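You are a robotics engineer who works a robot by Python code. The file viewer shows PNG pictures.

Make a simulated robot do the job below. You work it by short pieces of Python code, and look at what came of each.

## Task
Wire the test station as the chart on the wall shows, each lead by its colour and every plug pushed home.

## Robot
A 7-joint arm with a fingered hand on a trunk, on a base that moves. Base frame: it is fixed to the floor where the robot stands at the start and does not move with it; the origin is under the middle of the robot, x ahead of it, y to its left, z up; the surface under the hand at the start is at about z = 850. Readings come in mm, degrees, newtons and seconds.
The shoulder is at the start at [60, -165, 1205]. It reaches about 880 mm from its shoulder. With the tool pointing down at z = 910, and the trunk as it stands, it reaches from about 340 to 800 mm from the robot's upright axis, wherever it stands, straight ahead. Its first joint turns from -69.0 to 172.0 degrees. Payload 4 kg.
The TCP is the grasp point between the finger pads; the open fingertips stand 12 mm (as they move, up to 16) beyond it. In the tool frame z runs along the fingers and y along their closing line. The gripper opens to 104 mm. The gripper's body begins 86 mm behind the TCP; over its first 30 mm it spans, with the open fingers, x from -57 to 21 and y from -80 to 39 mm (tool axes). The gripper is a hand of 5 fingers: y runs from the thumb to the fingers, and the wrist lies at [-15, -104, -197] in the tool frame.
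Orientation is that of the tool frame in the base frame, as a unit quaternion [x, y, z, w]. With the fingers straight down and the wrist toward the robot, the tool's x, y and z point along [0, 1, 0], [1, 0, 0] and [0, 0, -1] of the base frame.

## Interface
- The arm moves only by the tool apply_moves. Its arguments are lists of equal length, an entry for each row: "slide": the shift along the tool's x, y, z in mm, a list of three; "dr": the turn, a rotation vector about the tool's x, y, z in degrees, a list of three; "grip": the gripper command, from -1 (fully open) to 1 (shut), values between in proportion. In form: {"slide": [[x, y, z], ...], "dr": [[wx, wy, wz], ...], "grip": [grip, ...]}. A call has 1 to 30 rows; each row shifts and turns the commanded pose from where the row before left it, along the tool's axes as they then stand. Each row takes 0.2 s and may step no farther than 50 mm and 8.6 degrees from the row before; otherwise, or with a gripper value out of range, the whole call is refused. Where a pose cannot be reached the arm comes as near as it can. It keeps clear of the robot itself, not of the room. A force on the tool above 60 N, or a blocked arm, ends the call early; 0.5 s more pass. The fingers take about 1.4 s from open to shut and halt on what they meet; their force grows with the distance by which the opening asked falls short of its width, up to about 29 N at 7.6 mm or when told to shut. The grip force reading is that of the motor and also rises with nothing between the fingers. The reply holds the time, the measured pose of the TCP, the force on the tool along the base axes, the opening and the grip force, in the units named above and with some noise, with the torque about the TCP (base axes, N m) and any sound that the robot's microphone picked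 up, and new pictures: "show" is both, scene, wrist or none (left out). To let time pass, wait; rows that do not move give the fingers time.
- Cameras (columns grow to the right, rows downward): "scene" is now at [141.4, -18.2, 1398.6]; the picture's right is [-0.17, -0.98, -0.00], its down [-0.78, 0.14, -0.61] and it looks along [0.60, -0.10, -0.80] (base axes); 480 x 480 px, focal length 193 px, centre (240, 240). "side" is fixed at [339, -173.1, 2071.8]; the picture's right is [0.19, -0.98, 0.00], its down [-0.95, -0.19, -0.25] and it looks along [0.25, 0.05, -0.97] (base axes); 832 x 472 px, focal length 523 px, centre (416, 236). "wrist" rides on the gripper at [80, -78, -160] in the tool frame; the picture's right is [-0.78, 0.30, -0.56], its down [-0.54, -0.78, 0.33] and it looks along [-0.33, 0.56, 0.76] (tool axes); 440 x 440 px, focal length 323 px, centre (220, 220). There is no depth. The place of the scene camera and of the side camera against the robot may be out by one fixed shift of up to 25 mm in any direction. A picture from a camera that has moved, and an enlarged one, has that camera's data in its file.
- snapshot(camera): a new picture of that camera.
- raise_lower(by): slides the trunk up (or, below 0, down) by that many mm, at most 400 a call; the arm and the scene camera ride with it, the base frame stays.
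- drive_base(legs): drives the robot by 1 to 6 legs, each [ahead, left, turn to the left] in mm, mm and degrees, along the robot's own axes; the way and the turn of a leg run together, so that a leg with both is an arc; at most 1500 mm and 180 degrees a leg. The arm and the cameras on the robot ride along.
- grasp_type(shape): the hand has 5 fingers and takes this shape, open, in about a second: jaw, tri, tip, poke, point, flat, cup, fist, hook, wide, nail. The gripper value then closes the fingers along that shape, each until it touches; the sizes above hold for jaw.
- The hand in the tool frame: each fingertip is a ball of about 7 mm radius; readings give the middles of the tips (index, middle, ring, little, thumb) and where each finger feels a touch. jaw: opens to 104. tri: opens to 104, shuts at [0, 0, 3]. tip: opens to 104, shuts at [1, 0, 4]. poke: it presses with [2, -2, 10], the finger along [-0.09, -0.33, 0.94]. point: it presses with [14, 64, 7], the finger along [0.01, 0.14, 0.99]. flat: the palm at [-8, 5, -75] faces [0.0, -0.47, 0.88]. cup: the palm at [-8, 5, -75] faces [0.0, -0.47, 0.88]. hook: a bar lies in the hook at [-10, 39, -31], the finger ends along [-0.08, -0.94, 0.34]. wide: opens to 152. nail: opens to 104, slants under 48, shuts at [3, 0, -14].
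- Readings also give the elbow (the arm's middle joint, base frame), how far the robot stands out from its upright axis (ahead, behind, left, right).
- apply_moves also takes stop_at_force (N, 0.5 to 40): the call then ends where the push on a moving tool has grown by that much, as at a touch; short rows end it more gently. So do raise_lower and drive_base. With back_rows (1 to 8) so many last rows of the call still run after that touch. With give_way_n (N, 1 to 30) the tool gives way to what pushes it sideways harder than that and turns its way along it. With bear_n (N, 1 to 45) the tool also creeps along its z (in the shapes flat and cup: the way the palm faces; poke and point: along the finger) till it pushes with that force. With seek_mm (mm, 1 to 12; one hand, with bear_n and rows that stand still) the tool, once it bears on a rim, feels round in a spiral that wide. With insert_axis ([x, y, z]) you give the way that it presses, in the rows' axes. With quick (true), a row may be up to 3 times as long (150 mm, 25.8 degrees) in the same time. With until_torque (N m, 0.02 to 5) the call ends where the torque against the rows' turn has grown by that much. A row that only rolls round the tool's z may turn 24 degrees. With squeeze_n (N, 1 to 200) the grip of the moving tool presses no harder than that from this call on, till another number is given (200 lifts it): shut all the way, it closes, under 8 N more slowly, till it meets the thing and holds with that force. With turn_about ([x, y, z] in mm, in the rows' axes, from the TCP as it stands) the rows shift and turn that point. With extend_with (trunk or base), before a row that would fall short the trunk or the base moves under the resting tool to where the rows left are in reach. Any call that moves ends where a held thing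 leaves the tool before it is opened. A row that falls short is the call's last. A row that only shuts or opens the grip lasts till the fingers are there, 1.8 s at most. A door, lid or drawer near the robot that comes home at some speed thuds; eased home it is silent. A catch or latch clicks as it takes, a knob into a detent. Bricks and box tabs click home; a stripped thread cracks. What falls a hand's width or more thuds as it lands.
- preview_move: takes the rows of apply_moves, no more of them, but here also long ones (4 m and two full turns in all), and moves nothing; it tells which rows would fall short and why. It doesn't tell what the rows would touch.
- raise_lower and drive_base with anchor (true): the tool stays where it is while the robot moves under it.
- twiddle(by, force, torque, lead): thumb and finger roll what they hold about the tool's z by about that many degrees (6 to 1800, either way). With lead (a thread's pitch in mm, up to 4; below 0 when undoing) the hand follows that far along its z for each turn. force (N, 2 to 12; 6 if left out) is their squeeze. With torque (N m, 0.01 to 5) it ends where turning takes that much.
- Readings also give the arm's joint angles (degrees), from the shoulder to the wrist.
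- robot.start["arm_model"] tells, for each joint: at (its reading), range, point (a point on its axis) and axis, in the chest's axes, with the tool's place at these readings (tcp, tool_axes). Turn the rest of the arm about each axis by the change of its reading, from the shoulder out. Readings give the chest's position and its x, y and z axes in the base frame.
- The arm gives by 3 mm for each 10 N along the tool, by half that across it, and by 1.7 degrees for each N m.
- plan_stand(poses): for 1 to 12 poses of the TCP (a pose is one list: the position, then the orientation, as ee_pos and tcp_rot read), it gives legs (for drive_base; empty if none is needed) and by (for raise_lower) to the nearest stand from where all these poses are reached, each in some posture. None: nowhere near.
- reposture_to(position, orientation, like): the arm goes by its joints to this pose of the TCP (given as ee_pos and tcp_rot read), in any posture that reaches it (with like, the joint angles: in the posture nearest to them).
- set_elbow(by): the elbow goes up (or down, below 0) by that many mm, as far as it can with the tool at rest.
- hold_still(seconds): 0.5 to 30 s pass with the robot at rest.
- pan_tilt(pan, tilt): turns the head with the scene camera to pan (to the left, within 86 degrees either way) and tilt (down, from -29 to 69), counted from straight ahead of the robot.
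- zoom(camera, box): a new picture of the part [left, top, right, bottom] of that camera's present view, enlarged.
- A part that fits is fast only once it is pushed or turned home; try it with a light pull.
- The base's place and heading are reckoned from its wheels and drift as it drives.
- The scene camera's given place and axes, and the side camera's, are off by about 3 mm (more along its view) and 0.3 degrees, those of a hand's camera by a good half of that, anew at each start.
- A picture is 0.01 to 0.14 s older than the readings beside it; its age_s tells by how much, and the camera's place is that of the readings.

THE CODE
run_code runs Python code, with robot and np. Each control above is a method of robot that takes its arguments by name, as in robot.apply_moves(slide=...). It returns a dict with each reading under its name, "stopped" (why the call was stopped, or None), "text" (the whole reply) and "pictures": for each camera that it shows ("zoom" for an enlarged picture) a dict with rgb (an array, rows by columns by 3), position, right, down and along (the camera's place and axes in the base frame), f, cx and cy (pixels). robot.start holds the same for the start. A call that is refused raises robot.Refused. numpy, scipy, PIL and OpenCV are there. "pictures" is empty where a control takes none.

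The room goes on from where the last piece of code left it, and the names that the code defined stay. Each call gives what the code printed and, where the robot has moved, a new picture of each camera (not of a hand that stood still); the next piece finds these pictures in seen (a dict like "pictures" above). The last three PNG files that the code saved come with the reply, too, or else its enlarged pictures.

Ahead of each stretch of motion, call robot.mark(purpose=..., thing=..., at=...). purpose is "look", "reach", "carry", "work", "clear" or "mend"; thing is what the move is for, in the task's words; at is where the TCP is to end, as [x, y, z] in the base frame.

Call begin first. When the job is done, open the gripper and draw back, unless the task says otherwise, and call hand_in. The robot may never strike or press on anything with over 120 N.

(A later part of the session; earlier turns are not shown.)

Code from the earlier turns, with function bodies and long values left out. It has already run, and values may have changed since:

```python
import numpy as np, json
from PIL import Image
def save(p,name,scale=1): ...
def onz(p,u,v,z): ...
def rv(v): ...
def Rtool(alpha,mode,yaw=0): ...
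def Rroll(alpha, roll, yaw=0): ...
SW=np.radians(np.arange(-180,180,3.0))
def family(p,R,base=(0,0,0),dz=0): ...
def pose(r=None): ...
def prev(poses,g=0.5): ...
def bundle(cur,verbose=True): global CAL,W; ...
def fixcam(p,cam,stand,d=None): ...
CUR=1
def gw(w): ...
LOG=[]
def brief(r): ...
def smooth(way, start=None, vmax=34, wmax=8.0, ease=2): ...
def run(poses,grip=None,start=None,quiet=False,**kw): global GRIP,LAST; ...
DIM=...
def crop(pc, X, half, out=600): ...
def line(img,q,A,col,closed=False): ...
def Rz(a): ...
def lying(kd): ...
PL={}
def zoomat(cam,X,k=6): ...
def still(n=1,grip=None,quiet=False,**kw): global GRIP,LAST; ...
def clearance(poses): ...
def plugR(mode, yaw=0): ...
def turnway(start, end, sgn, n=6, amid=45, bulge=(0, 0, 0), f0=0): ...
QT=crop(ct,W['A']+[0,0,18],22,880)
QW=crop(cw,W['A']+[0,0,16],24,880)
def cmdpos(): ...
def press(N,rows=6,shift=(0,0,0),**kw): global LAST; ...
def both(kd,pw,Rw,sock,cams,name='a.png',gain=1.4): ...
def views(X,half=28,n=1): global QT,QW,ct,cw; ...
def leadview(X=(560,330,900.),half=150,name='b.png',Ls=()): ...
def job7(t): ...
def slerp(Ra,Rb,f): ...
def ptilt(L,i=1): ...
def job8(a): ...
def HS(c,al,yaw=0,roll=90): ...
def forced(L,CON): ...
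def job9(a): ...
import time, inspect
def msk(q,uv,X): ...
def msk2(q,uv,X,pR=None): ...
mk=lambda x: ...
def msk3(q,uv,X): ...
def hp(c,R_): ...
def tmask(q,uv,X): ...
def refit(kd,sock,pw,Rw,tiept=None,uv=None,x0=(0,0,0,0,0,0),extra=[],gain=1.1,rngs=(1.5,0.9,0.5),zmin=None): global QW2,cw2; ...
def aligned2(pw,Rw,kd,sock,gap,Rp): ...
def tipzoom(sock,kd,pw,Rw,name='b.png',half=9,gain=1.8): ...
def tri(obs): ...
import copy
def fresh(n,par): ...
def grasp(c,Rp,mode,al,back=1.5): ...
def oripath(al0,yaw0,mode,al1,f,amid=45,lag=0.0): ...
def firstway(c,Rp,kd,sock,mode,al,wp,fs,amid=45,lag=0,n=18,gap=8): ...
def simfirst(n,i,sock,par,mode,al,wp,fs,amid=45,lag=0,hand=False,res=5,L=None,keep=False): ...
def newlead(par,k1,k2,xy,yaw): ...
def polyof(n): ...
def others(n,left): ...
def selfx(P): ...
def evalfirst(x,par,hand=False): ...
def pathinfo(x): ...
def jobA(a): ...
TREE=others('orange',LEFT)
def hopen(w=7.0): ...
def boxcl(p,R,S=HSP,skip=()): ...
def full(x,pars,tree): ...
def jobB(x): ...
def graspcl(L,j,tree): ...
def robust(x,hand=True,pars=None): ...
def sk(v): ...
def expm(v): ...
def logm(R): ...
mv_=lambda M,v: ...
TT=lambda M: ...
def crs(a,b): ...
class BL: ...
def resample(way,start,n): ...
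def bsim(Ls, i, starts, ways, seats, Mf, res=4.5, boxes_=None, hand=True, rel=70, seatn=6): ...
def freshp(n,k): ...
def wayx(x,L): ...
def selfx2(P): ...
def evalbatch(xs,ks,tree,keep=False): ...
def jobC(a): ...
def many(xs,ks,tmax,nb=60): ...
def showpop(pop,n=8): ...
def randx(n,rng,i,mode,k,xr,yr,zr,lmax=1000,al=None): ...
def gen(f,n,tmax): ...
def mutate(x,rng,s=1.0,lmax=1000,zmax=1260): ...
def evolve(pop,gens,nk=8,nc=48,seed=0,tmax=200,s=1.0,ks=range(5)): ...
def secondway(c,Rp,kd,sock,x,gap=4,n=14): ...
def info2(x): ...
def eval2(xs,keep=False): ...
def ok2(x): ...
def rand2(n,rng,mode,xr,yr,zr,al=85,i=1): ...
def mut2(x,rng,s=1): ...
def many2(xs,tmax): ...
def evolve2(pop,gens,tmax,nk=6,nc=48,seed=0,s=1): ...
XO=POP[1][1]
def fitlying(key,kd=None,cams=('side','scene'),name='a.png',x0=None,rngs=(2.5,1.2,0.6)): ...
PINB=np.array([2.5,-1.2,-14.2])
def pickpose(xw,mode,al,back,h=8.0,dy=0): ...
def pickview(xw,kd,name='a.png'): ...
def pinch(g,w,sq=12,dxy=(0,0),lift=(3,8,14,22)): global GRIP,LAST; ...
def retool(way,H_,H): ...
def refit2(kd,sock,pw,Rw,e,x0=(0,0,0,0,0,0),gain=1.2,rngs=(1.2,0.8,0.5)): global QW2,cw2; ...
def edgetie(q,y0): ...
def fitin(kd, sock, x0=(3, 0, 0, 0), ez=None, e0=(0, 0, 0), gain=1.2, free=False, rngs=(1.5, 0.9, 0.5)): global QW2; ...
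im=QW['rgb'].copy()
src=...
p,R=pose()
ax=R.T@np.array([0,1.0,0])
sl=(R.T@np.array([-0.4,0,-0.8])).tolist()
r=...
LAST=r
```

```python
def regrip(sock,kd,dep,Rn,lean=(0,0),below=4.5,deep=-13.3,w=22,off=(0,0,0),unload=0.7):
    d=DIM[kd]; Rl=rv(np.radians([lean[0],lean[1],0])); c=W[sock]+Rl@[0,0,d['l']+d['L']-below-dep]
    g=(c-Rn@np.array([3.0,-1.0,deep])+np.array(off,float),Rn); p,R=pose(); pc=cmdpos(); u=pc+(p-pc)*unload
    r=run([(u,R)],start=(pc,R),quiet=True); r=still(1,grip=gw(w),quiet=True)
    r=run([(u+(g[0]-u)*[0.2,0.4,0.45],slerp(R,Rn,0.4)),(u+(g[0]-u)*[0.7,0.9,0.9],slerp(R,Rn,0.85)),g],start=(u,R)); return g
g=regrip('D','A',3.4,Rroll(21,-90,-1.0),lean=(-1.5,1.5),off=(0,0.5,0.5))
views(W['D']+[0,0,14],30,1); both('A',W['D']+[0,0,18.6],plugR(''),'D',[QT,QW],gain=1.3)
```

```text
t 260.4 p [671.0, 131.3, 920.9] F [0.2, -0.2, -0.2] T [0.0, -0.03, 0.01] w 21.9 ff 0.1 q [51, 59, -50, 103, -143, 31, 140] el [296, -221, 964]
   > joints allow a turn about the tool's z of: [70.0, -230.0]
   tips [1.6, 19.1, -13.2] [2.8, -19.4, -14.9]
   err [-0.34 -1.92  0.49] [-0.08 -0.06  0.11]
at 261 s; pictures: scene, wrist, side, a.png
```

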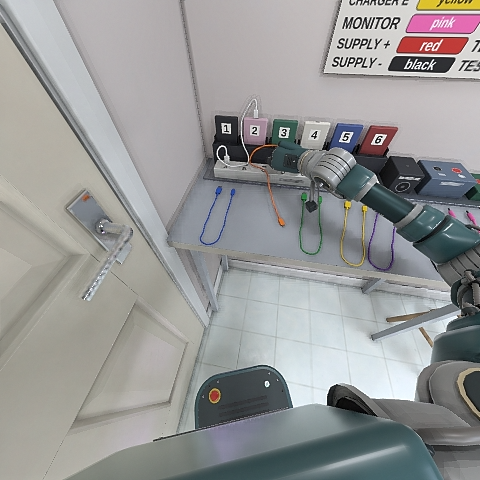

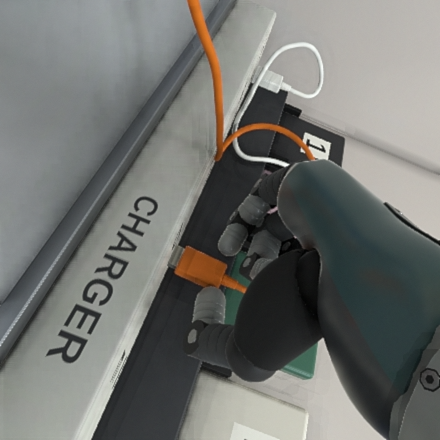

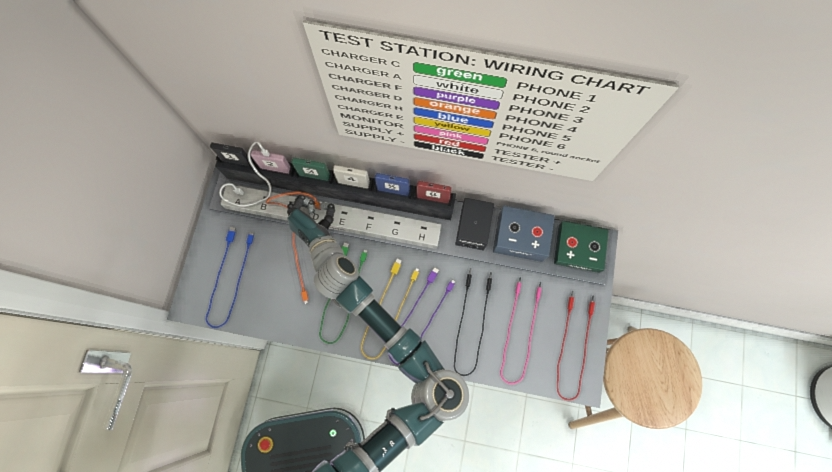

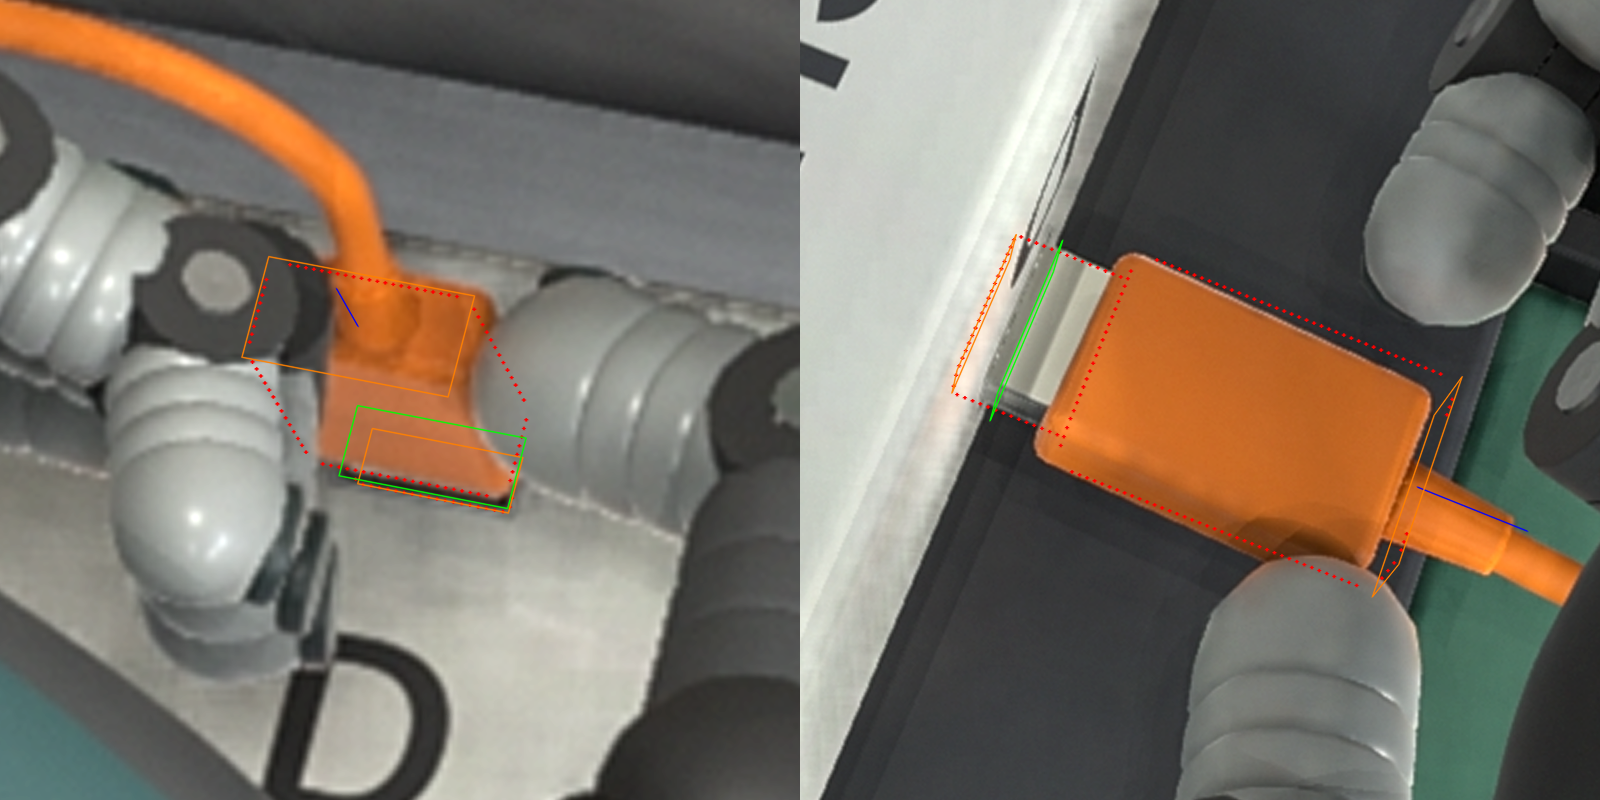

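```python
def home(down=2.0,dy=0.0,shift=(0,0,0),N=19,sq=24):
    p,R=pose()
    if down or dy: r=run([(p+[0,dy,-down],R)],quiet=True)
    r=still(1,grip=1,squeeze_n=sq,quiet=True); print(r['touch'],r['finger_force'],r['ft_force'])
    r=press(N,rows=8,shift=shift); return r
r=home(2.2,0,(0,-0.3,0))
views(W['D']+[0,0,10],30,1); both('A',W['D']+[0,0,13],plugR(''),'D',[QT,QW],gain=1.3)
```

```text
[[4.0, 7.7, -14.4], None, None, None, [3.5, -9.3, -14.5]] 24.1 [-1.5, 0.5, 0.6]
t 264.9 p [670.2, 133.0, 908.6] F [-1.4, -1.8, 16.8] T [0.04, 0.23, 0.02] w 9.6 ff 24.1 q [48, 58, -49, 102, -145, 29, 140] el [292, -219, 956]
   > mean force: [-0.71, -0.57, 12.7]
   > touch: [[2.5, 7.1, -14.4], -, -, -, [1.0, -9.6, -13.5]]
   > joints allow a turn about the tool's z of: [80.0, -230.0]
   > heard: snap
   tips [3.4, 10.4, -14.5] [0.1, -13.0, -16.3]
at 265 s; pictures: scene, wrist, side, a.png
```

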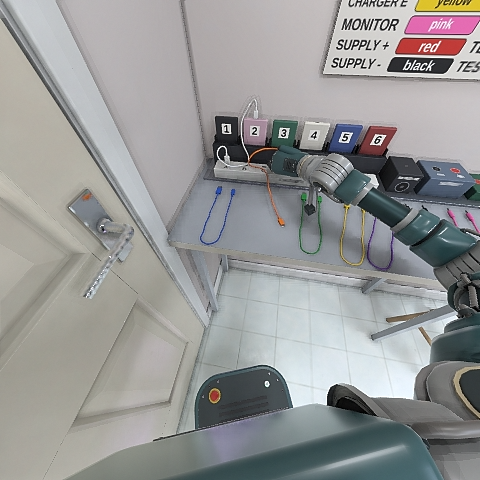

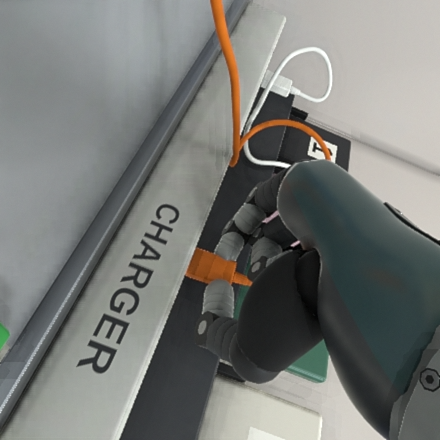

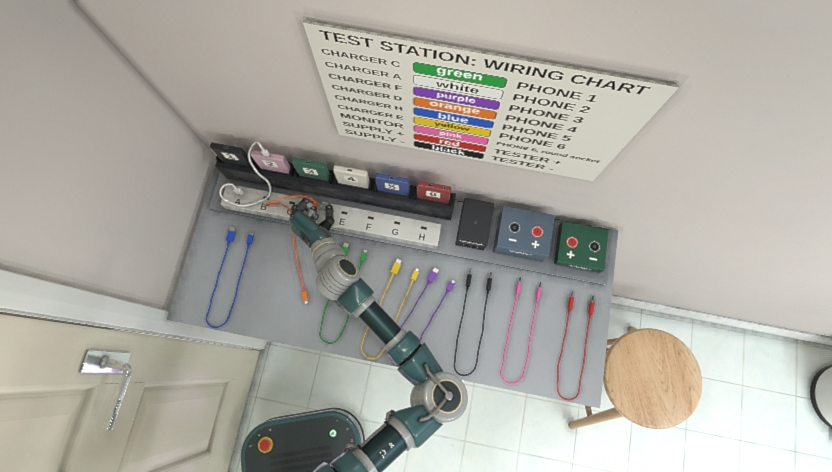

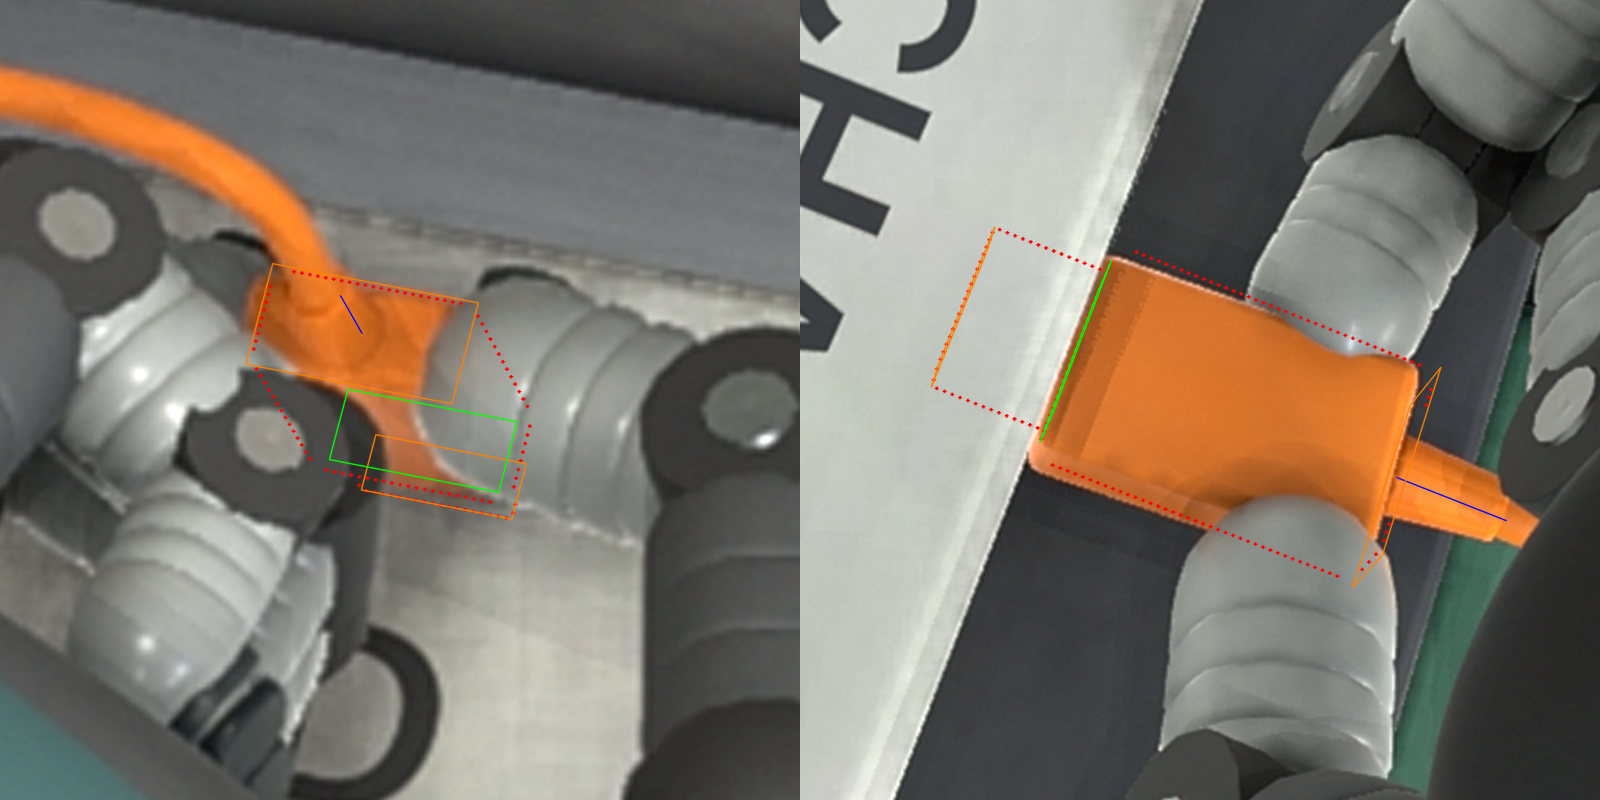

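```python
def letgo(w=24,up=1.8):
    p,R=pose(); pc=cmdpos(); d=p+[0,0,up]-pc; d[:2]*=0.5
    r=run([(pc+d*f,R) for f in (0.45,0.85,1)],start=(pc,R),quiet=True); print('unloaded',r['ft_force'],r.get('heard',''))
    return still(1,grip=gw(w))
robot.mark(purpose='clear',thing='orange lead, large plug',at=(pose()[0]+[-40,0,10]).tolist())
r=letgo(24)
c=fixcam(zoomat('side',[440,120,855],6),'side',CUR); q=crop(c,[440,120,855],45,600); X=onz(q,310,217,854); print(X)
PL['orangeC']=fitlying('orangeC',x0=(X[0],X[1],-155))
o_,b=evalbatch([XO],[[0,2,4]],TREE,keep=True); L2=[b.get(j) for j in range(3)]
leadview((560,170,880),150,'b.png',L2); print([L.tell(1) for L in L2])
```

```text
unloaded [-1.2, -1.9, 2.7] 
t 267.4 p [671.1, 132.1, 911.5] F [-0.4, 0.8, 0.4] T [0.02, 0.04, -0.02] w 24.9 ff 0.0 q [49, 58, -49, 102, -144, 31, 139] el [294, -220, 958]
   > mean force: [-0.26, -0.58, 1.09]
   > joints allow a turn about the tool's z of: [70.0, -230.0]
   tips [2.6, 18.4, -14.0] [1.6, -20.2, -14.8]
[452.66 121.5  854.  ]
orangeC [ 453.62  120.93 -153.24] was [ 452.66  121.5  -155.  ] fit 0.72
['c [462. 135. 854.] yaw -162 pitch -0 roll -180', 'c [467. 132. 853.] yaw -159 pitch 0 roll 180', 'c [463. 129. 854.] yaw -162 pitch 1 roll -180']
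at 267 s; pictures: scene, wrist, side, a.png, b.png
```

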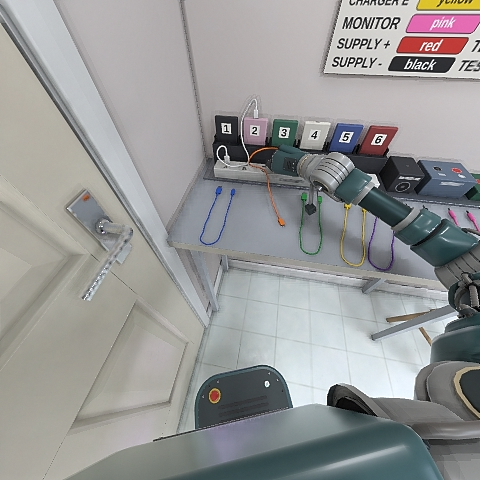

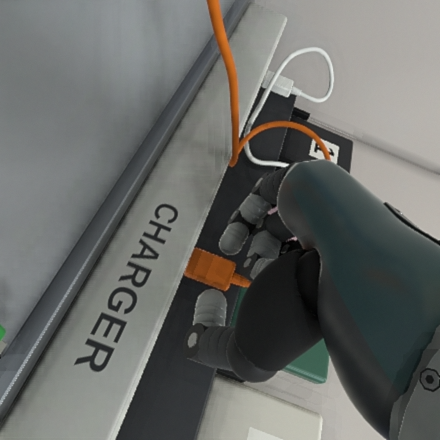

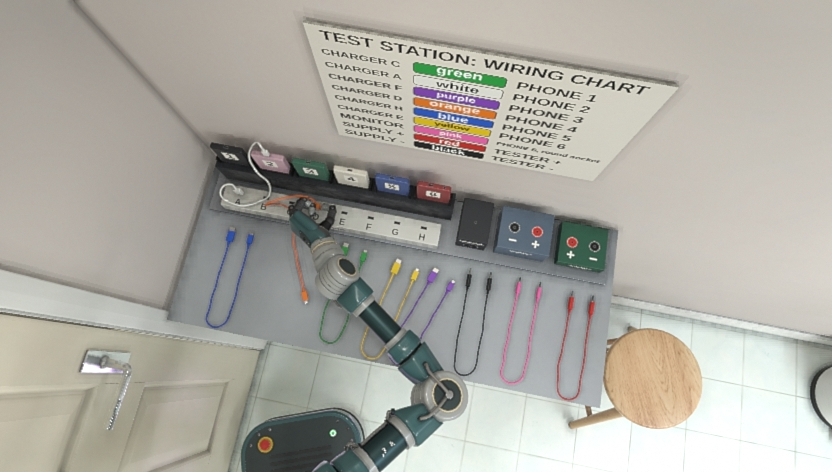

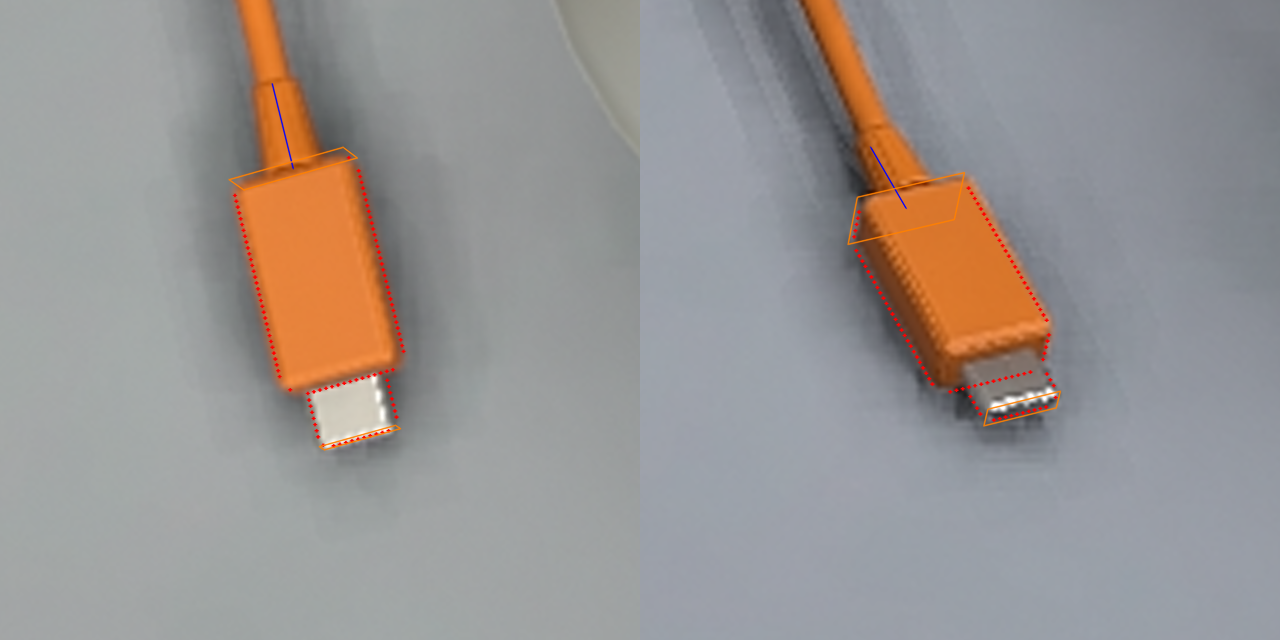

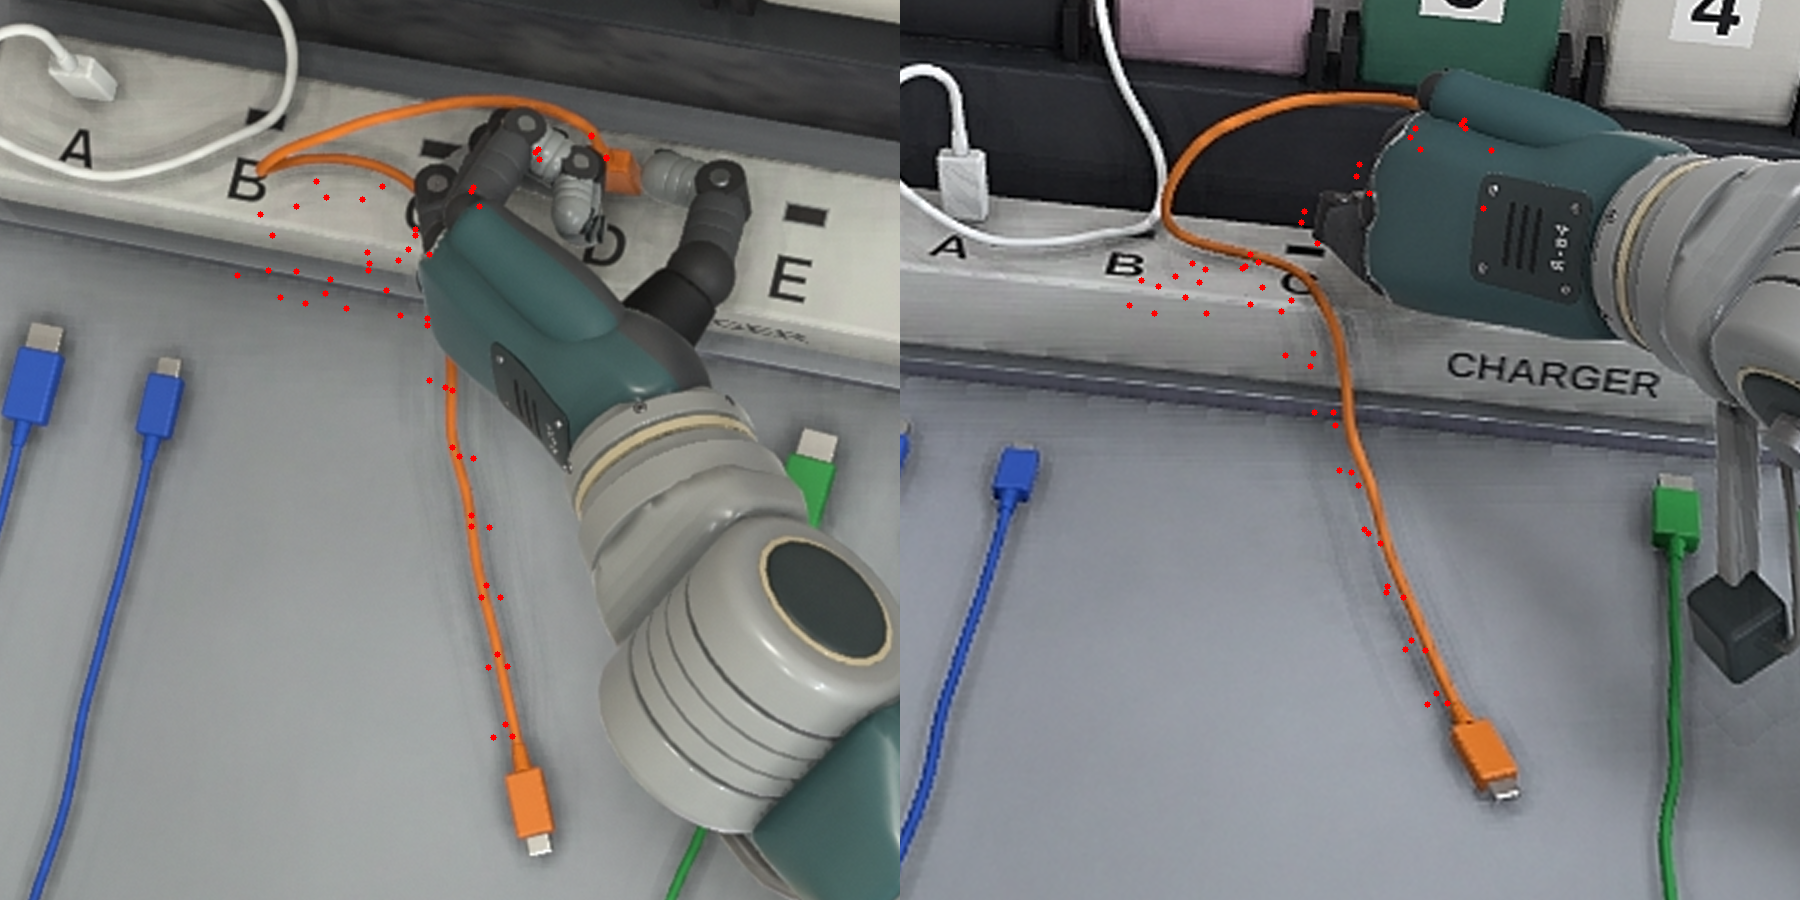

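```python
def adapt(Ls,xw,kd='C',i=1):
    out=[]
    for L in Ls:
        L=copy.deepcopy(L); c,R=L.plug(i); fl=np.diag([1.,-1,-1]) if R[2,2]<0 else np.eye(3); cp,Rp=lying(kd)(xw); L.sph=None
        L.move(i,[(cp+[0,0,0.3],Rp@fl)],res=2); L.relax(20); del L.hold[i]; L.relax(15); out.append(L)
    return out
L2=adapt(L2,PL['orangeC']); print([L.tell(1) for L in L2])
rng=np.random.default_rng(5); t0=time.time()
xs=gen(lambda s:rand2('orange',rng,'TD',(430,680),(0,240),(885,1080),al=88),200,12); PP=many2(xs,50)
PP=evolve2(PP,6,70); print(time.time()-t0); showpop(PP,6)
```

```text
['c [454. 121. 854.] yaw -154 pitch -0 roll -179', 'c [454. 121. 854.] yaw -154 pitch 0 roll -179', 'c [454. 121. 854.] yaw -153 pitch 1 roll -180']
114.73602962493896
5.0 1 TD ln 347 [[499, 116, 932], [656, 112, 1012]] [0.56 0.87] 0 0
       My [7.0, 7.0, 9.0] hit [0, 0, 0] sx [6, 6, 9] touch [0, 0, 0] rot 126 bul [-36.0, 3.0, -20.0]
5.0 1 TD ln 335 [[472, 113, 908], [678, 70, 1002]] [0.6 0.8] 0 0
       My [10.0, 10.0, 9.0] hit [0, 0, 0] sx [6, 4, 6] touch [3, 0, 0] rot 113 bul [-29.0, 1.0, -10.0]
5.0 1 TD ln 329 [[483, 121, 894], [696, 75, 1027]] [0.61 0.85] 0 0
       My [8.0, 8.0, 9.0] hit [0, 0, 0] sx [3, 5, 12] touch [0, 0, 9] rot 115 bul [-32.0, 1.0, -7.0]
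5.1 1 TD ln 344 [[600, 98, 974], [678, 101, 1027]] [0.49 0.79] 0 0
       My [6.0, 5.0, 10.0] hit [0, 0, 0] sx [7, 6, 5] touch [1, 1, 2] rot 133 bul [-40.0, -16.0, -15.0]
5.1 1 TD ln 386 [[570, 64, 977], [624, 106, 961]] [0.46 0.81] 0 0
       My [6.0, 5.0, 9.0] hit [0, 0, 0] sx [9, 8, 8] touch [7, 27, 7] rot 142 bul [-50.0, 5.0, -13.0]
5.2 1 TD ln 370 [[584, 76, 936], [640, 123, 995]] [0.61 0.83] 0 0
       My [6.0, 5.0, 10.0] hit [0, 0, 0] sx [7, 6, 10] touch [12, 17, 12] rot 134 bul [-43.0, -2.0, -15.0]
at 267 s; pictures: none, as the robot has not moved
```

```python
X2=PP[0][1]
def pickpose(xw,mode,al,back,h=7.4,dy=0,tl=-0.9):
    Rt=Rtool(al,mode,xw[2]+dy)@rv([np.radians(tl),0,0]); u=Rz(xw[2])[:,0]; return np.r_[xw[:2],850+h]-u*back-Rt@PINB,Rt
g=pickpose(PL['orangeC'],'TD',88,4.0); p,R=pose(); pc=cmdpos()
s0=(p+[-42,-3,24],R); e=(g[0]+[0,0,55],g[1])
way=[(p+[-16,0,6],R),s0]+turnway(s0,e,-1,n=8,amid=55,bulge=(-10,0,45))+[(g[0]+[0,0,20],g[1])]
P=smooth(way,start=(pc,R),vmax=32,wmax=8.3); print(len(P),clearance(P[3:]))
c,Rp=lying('C')(PL['orangeC']); g2,H2,way2,seat2=secondway(c,Rp,'C','P4',X2); print(len(way2),clearance(way2[2:]))
print(prev([P[j] for j in np.linspace(0,len(P)-1,15).round().astype(int)]+[g]+way2[1::2]+[way2[-1],seat2])['text'][:500])
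```

```text
31 {'table': (19.2, 27, [3, 13, -13])}
17 {'phones': (7.2, 14, [-12, 32, -28])}
would fall short: row 19, 20 (row 19: joint 3, 6 at its end (1 is at the shoulder); short by 7.0 mm and 5.0 degrees; another posture of the arm reaches the last pose; with extend_with the robot looks for a place from which the rows are in reach)
fingertips at the last pose, as now bent (base frame): [[714.0, 34.0, 1028.0], [680.0, 57.0, 1019.0], [668.0, 59.0, 1003.0], [663.0, 61.0, 991.0], [713.0, 73.0, 1028.0]]
at 267 s; pictures: scene, wrist, side
```

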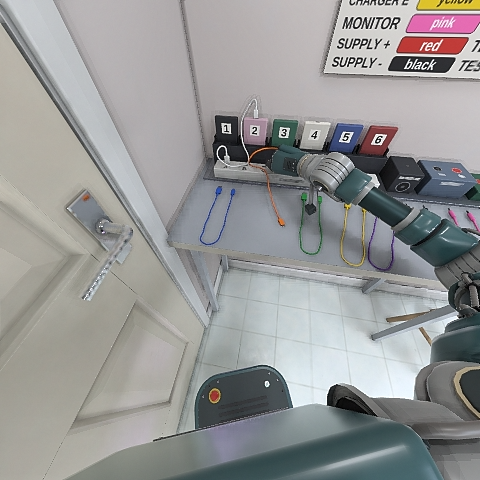

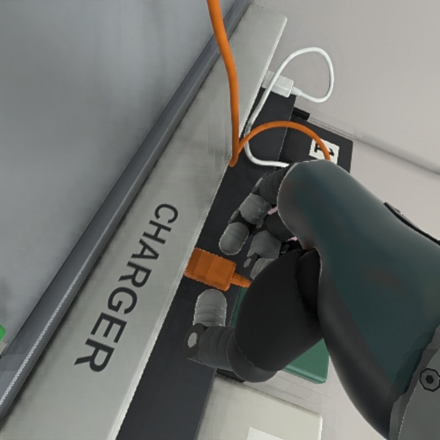

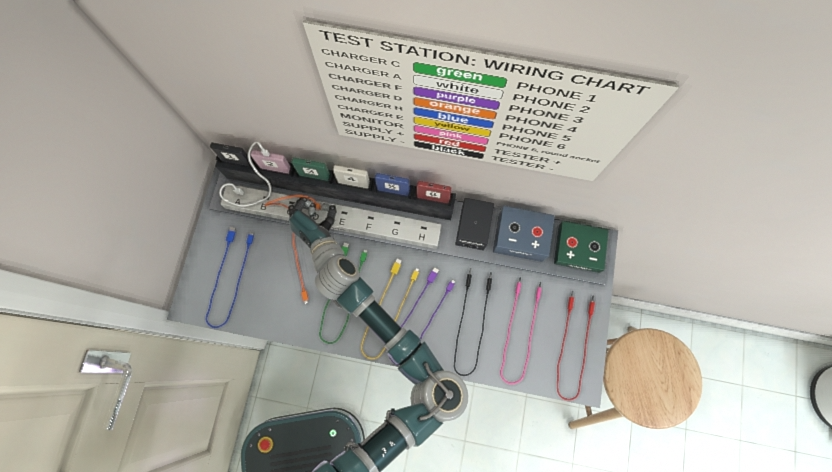

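```python
def basekw():
    b=LAST['robot x, y, heading']; return dict(base=tuple(b),dz=LAST['chest position'][2]-1205.7+2)
def jm(way,kw=None):
    kw=kw or basekw(); o=[]
    for p,R in way:
        f=family(p,R,**kw)
        if f is None: o.append(-99); continue
        q,m=f[0][0]; sw=np.degrees(SW); ok=(sw>15)&(sw<150)&(q[:,4]<20); o.append(np.where(ok,m,-99).max())
    return np.round(o)
for k in range(12):
    x=PP[k][1]; g2,H2,way2,seat2=secondway(c,Rp,'C','P4',x); print(k,round(PP[k][0],1),PP[k][2][0][:40],jm([g2]+way2+[seat2]).astype(int).tolist())
```

```text
0 5.0 My [7.0, 7.0, 9.0] hit [0, 0, 0] sx [6,  [19, 18, 15, 7, 1, -4, -4, -4, -2, -1, 1, 3, 5, 7, 9, 13, 12, 12, 11]
1 5.0 My [10.0, 10.0, 9.0] hit [0, 0, 0] sx [6 [19, 18, 14, 9, 4, 1, 0, 0, 0, 0, 1, 1, 3, 5, 8, 10, 13, 12, 12, 11]
2 5.0 My [8.0, 8.0, 9.0] hit [0, 0, 0] sx [3,  [19, 18, 14, 9, 3, 1, 0, 0, 0, 0, 1, 2, 4, 6, 8, 10, 13, 12, 12, 11]
3 5.1 My [6.0, 5.0, 10.0] hit [0, 0, 0] sx [7, [19, 18, 16, 14, 10, 5, 0, -3, -4, -4, -3, 0, 4, 9, 12, 12, 11]
4 5.1 My [6.0, 5.0, 9.0] hit [0, 0, 0] sx [9,  [19, 18, 16, 13, 9, 5, 0, -2, -4, -3, -1, 2, 5, 8, 10, 12, 12, 12, 11]
5 5.2 My [6.0, 5.0, 10.0] hit [0, 0, 0] sx [7, [19, 18, 16, 10, 3, -1, -4, -4, -3, -1, 1, 3, 6, 9, 13, 12, 12, 11]
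6 5.2 My [9.0, 9.0, 10.0] hit [0, 0, 0] sx [5, [19, 18, 15, 11, 6, 4, 2, 2, 2, 3, 2, 3, 3, 4, 6, 8, 10, 12, 12, 12, 11]
7 5.2 My [6.0, 6.0, 9.0] hit [0, 0, 0] sx [7,  [19, 18, 14, 5, -4, -8, -8, -6, -3, 0, 2, 4, 7, 9, 13, 12, 12, 11]
8 5.2 My [7.0, 6.0, 9.0] hit [0, 0, 0] sx [5,  [19, 18, 14, 9, 3, -1, -2, -2, 0, 0, 1, 3, 5, 8, 10, 13, 12, 12, 11]
9 5.2 My [9.0, 9.0, 10.0] hit [0, 0, 0] sx [2, [19, 18, 15, 12, 9, 8, 6, 6, 6, 5, 6, 7, 8, 10, 11, 13, 13, 12, 12, 11]
10 5.2 My [7.0, 6.0, 10.0] hit [0, 0, 0] sx [5, [19, 18, 13, 4, -4, -7, -7, -5, -2, 0, 2, 4, 7, 9, 13, 12, 12, 11]
11 5.2 My [6.0, 6.0, 10.0] hit [0, 0, 0] sx [5, [19, 18, 15, 10, 3, -6, -11, -11, -10, -6, -2, 2, 4, 8, 11, 12, 12, 11]
at 267 s; pictures: none, as the robot has not moved
```

```python
X2=PP[9][1]; showpop([PP[9]]); g2,H2,way2,seat2=secondway(c,Rp,'C','P4',X2)
t=prev([P[j] for j in np.linspace(0,len(P)-1,15).round().astype(int)]+[g]+way2[1::2]+[way2[-1],seat2])['text']; print(t[:200])
if t.startswith('every'):
    robot.mark(purpose='reach',thing='orange lead, small plug',at=g[0].tolist())
    r=run(P,start=(pc,R),grip=gw(24)); pickview(PL['orangeC'],'C')
```

```text
5.2 1 TD ln 366 [[461, 152, 913], [679, 82, 1005]] [0.44 0.86] 0 0
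       My [9.0, 9.0, 10.0] hit [0, 0, 0] sx [2, 5, 4] touch [0, 0, 2] rot 105 bul [-24.0, 5.0, -3.0]
every row is in reach
fingertips at the last pose, as now bent (base frame): [[714.0, 34.0, 1029.0], [680.0, 57.0, 1020.0], [668.0, 59.0, 1003.0], [663.0, 61.0, 991.0], [713.0, 73.0, 1028.0]]
t 275.0 p [456.2, 120.9, 861.8] F [-0.3, -0.2, -0.1] T [0.01, 0.01, 0.01] w 25.0 ff 0.0 q [113, 34, -122, 110, -93, 102, -28] el [369, -84, 1180]
   > joints allow a turn about the tool's z of: [220.0, -120.0]
   tips [2.6, 18.4, -14.0] [1.6, -20.2, -14.8]
   err [ 1.04  0.79 -1.52] [ 0.14  0.25 -0.07]
at 275 s; pictures: scene, wrist, side, a.png
```

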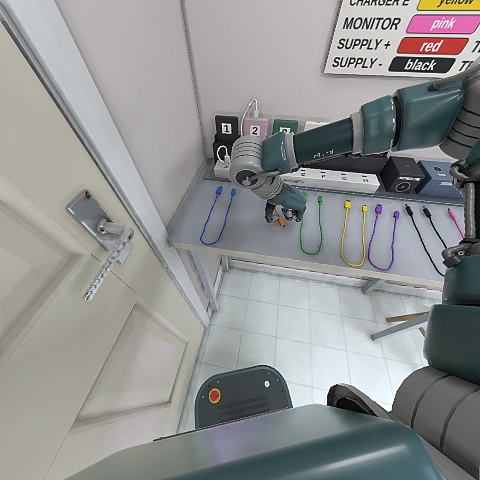

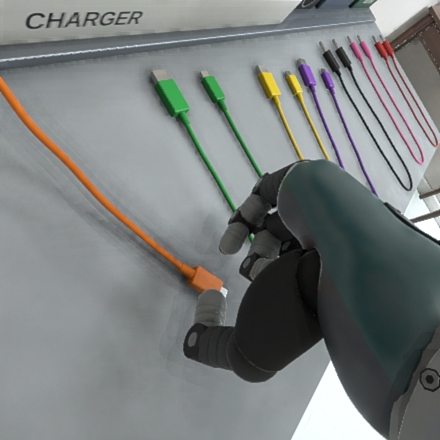

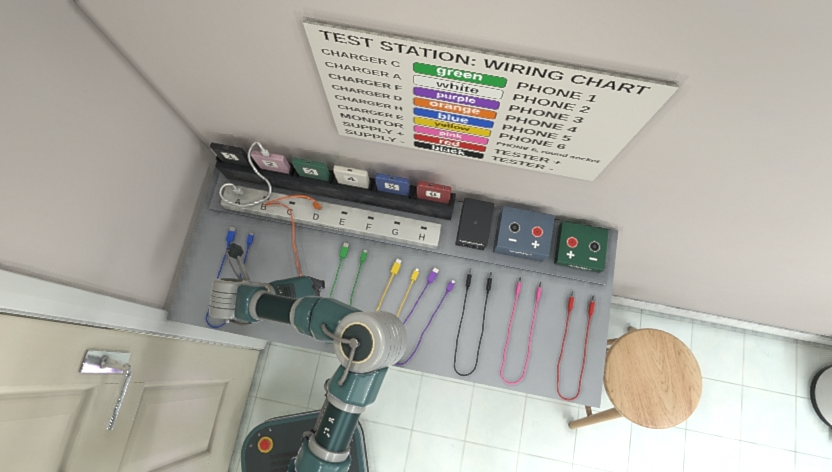

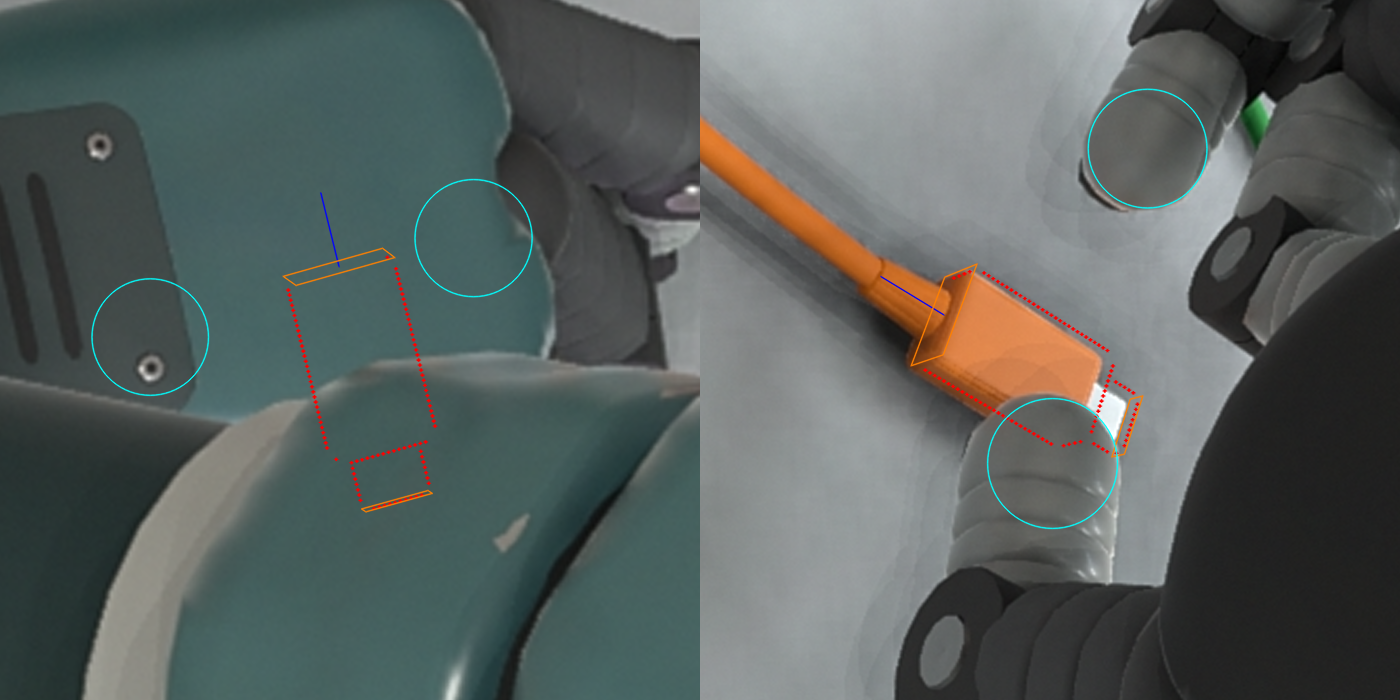

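```python
def carry(way,H_,H,skip=0,vmax=24,lift=(3,9)):
    pc,R=cmdpos(),pose()[1]; WAY=retool(way,H_,H); st=(pc+[0,0,lift[-1]],R)
    P=[(pc+[0,0,h],R) for h in lift]+smooth(WAY[skip:],start=st,vmax=vmax,wmax=7.8); print(len(P),'rows'); return run(P,start=(pc,R))
p,R=pinch(g,21,sq=5,dxy=(0.8,0.8),lift=()); cp,Rp=lying('C')(PL['orangeC']); H=(R.T@(cp-p),R.T@Rp); print(H[0]); H[0][1]=-1.2; H[0][2]+=1.0
robot.mark(purpose='carry',thing='orange lead, small plug to phone 4',at=way2[-1][0].tolist())
r=carry(way2,H2,H)
p,R=pose(); pw,Rw=p+R@H[0],R@H[1]
views(pw+[0,0,-8],24,1); both('C',pw,Rw,'P4',[QT,QW],gain=1.1)
```

```text
t 277.2 p [455.4, 119.5, 843.3] F [-0.6, -0.4, -0.2] T [-0.02, 0.02, -0.02] w 19.7 ff 0.2 q [111, 34, -123, 110, -95, 100, -26] el [370, -77, 1171]
   > joints allow a turn about the tool's z of: [220.0, -120.0]
   > stopped in row 8: the force on the tool changed by as much as was asked; the commanded pose now lies on the row's line, as far along as the tool got
   tips [3.2, 16.9, -13.2] [3.5, -18.0, -15.4]
   err [-0.56 -1.41  2.48] [-0.23 -0.19 -0.06]
t 278.3 p [455.8, 119.3, 842.8] F [0.5, -0.9, 4.1] T [-0.02, -0.03, 0.01] w 11.2 ff 5.1 q [111, 34, -123, 110, -95, 100, -26] el [371, -77, 1170]
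   > mean force: [0.02, 0.33, 2.29]
   > touch: [[6.0, 5.6, -10.3], -, -, -, [3.1, -10.3, -11.3]]
   > joints allow a turn about the tool's z of: [220.0, -120.0]
   tips [4.0, 10.9, -14.3] [1.1, -14.3, -14.4]
[ -1.56  -2.21 -10.71]
24 rows
t 283.4 p [708.2, 64.1, 1031.0] F [-0.3, -0.6, 0.3] T [-0.01, 0.01, -0.03] w 0.0 ff 2.1 q [117, 31, -139, 91, -146, 97, 25] el [364, -66, 1195]
   > joints allow a turn about the tool's z of: [190.0, -30.0]
   > heard: thud
   > stopped in row 24: the held thing left the tool; the commanded pose is now the measured one
   tips [4.0, 5.3, -12.6] [3.1, -8.4, -15.2]
   err [-20.67  11.48  -7.51] [-4.28  4.79  0.72]
at 284 s; pictures: scene, wrist, side, a.png
```

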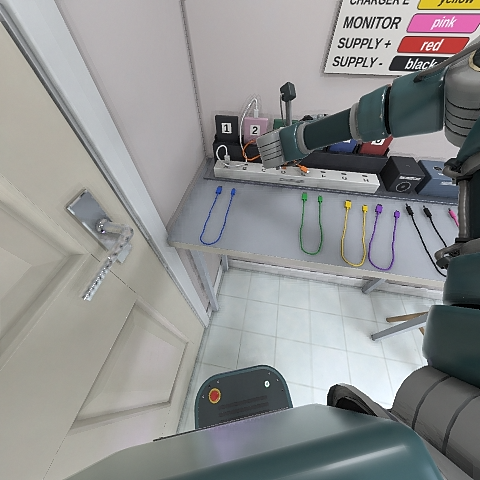

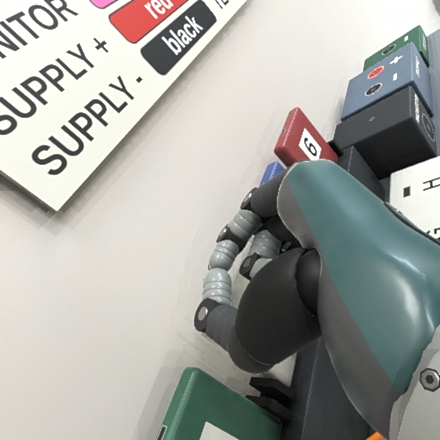

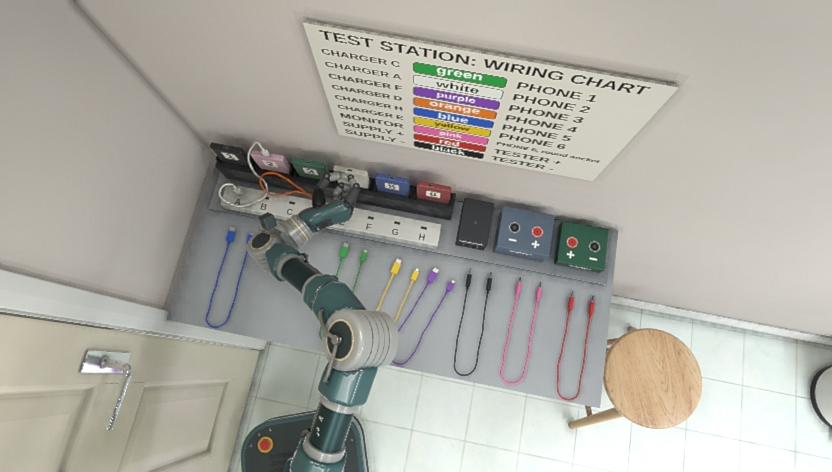

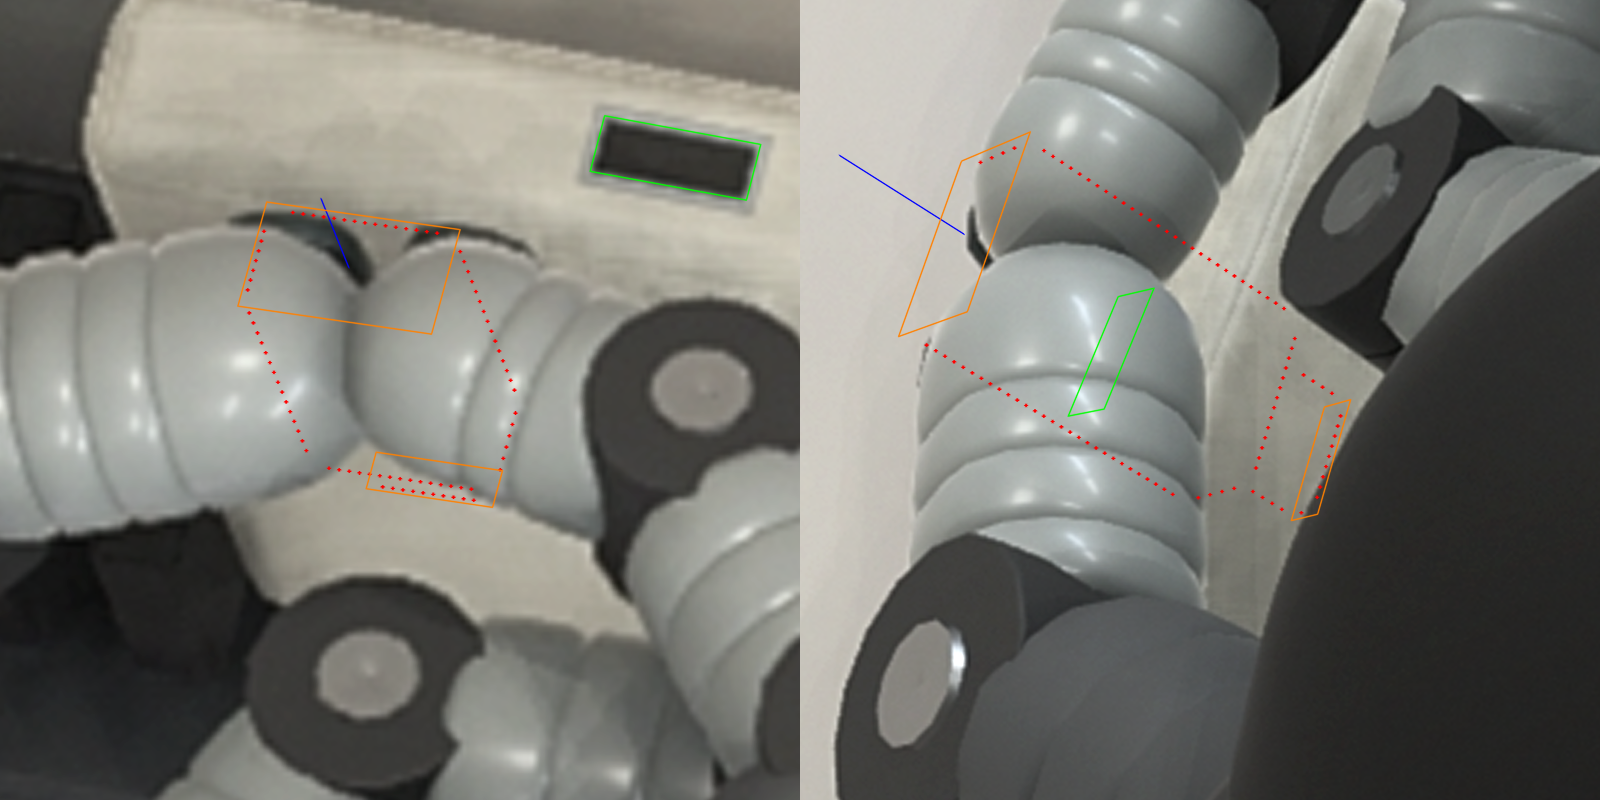

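```python
leadview((665,130,910),110,'a.png')
c=fixcam(robot.snapshot(camera='wrist')['pictures']['wrist'],'wrist',CUR); save(robot.zoom(camera='wrist',box=[300,300,440,440])['pictures']['zoom'],'b.png')
```

```text
at 284 s; pictures: a.png, b.png
```

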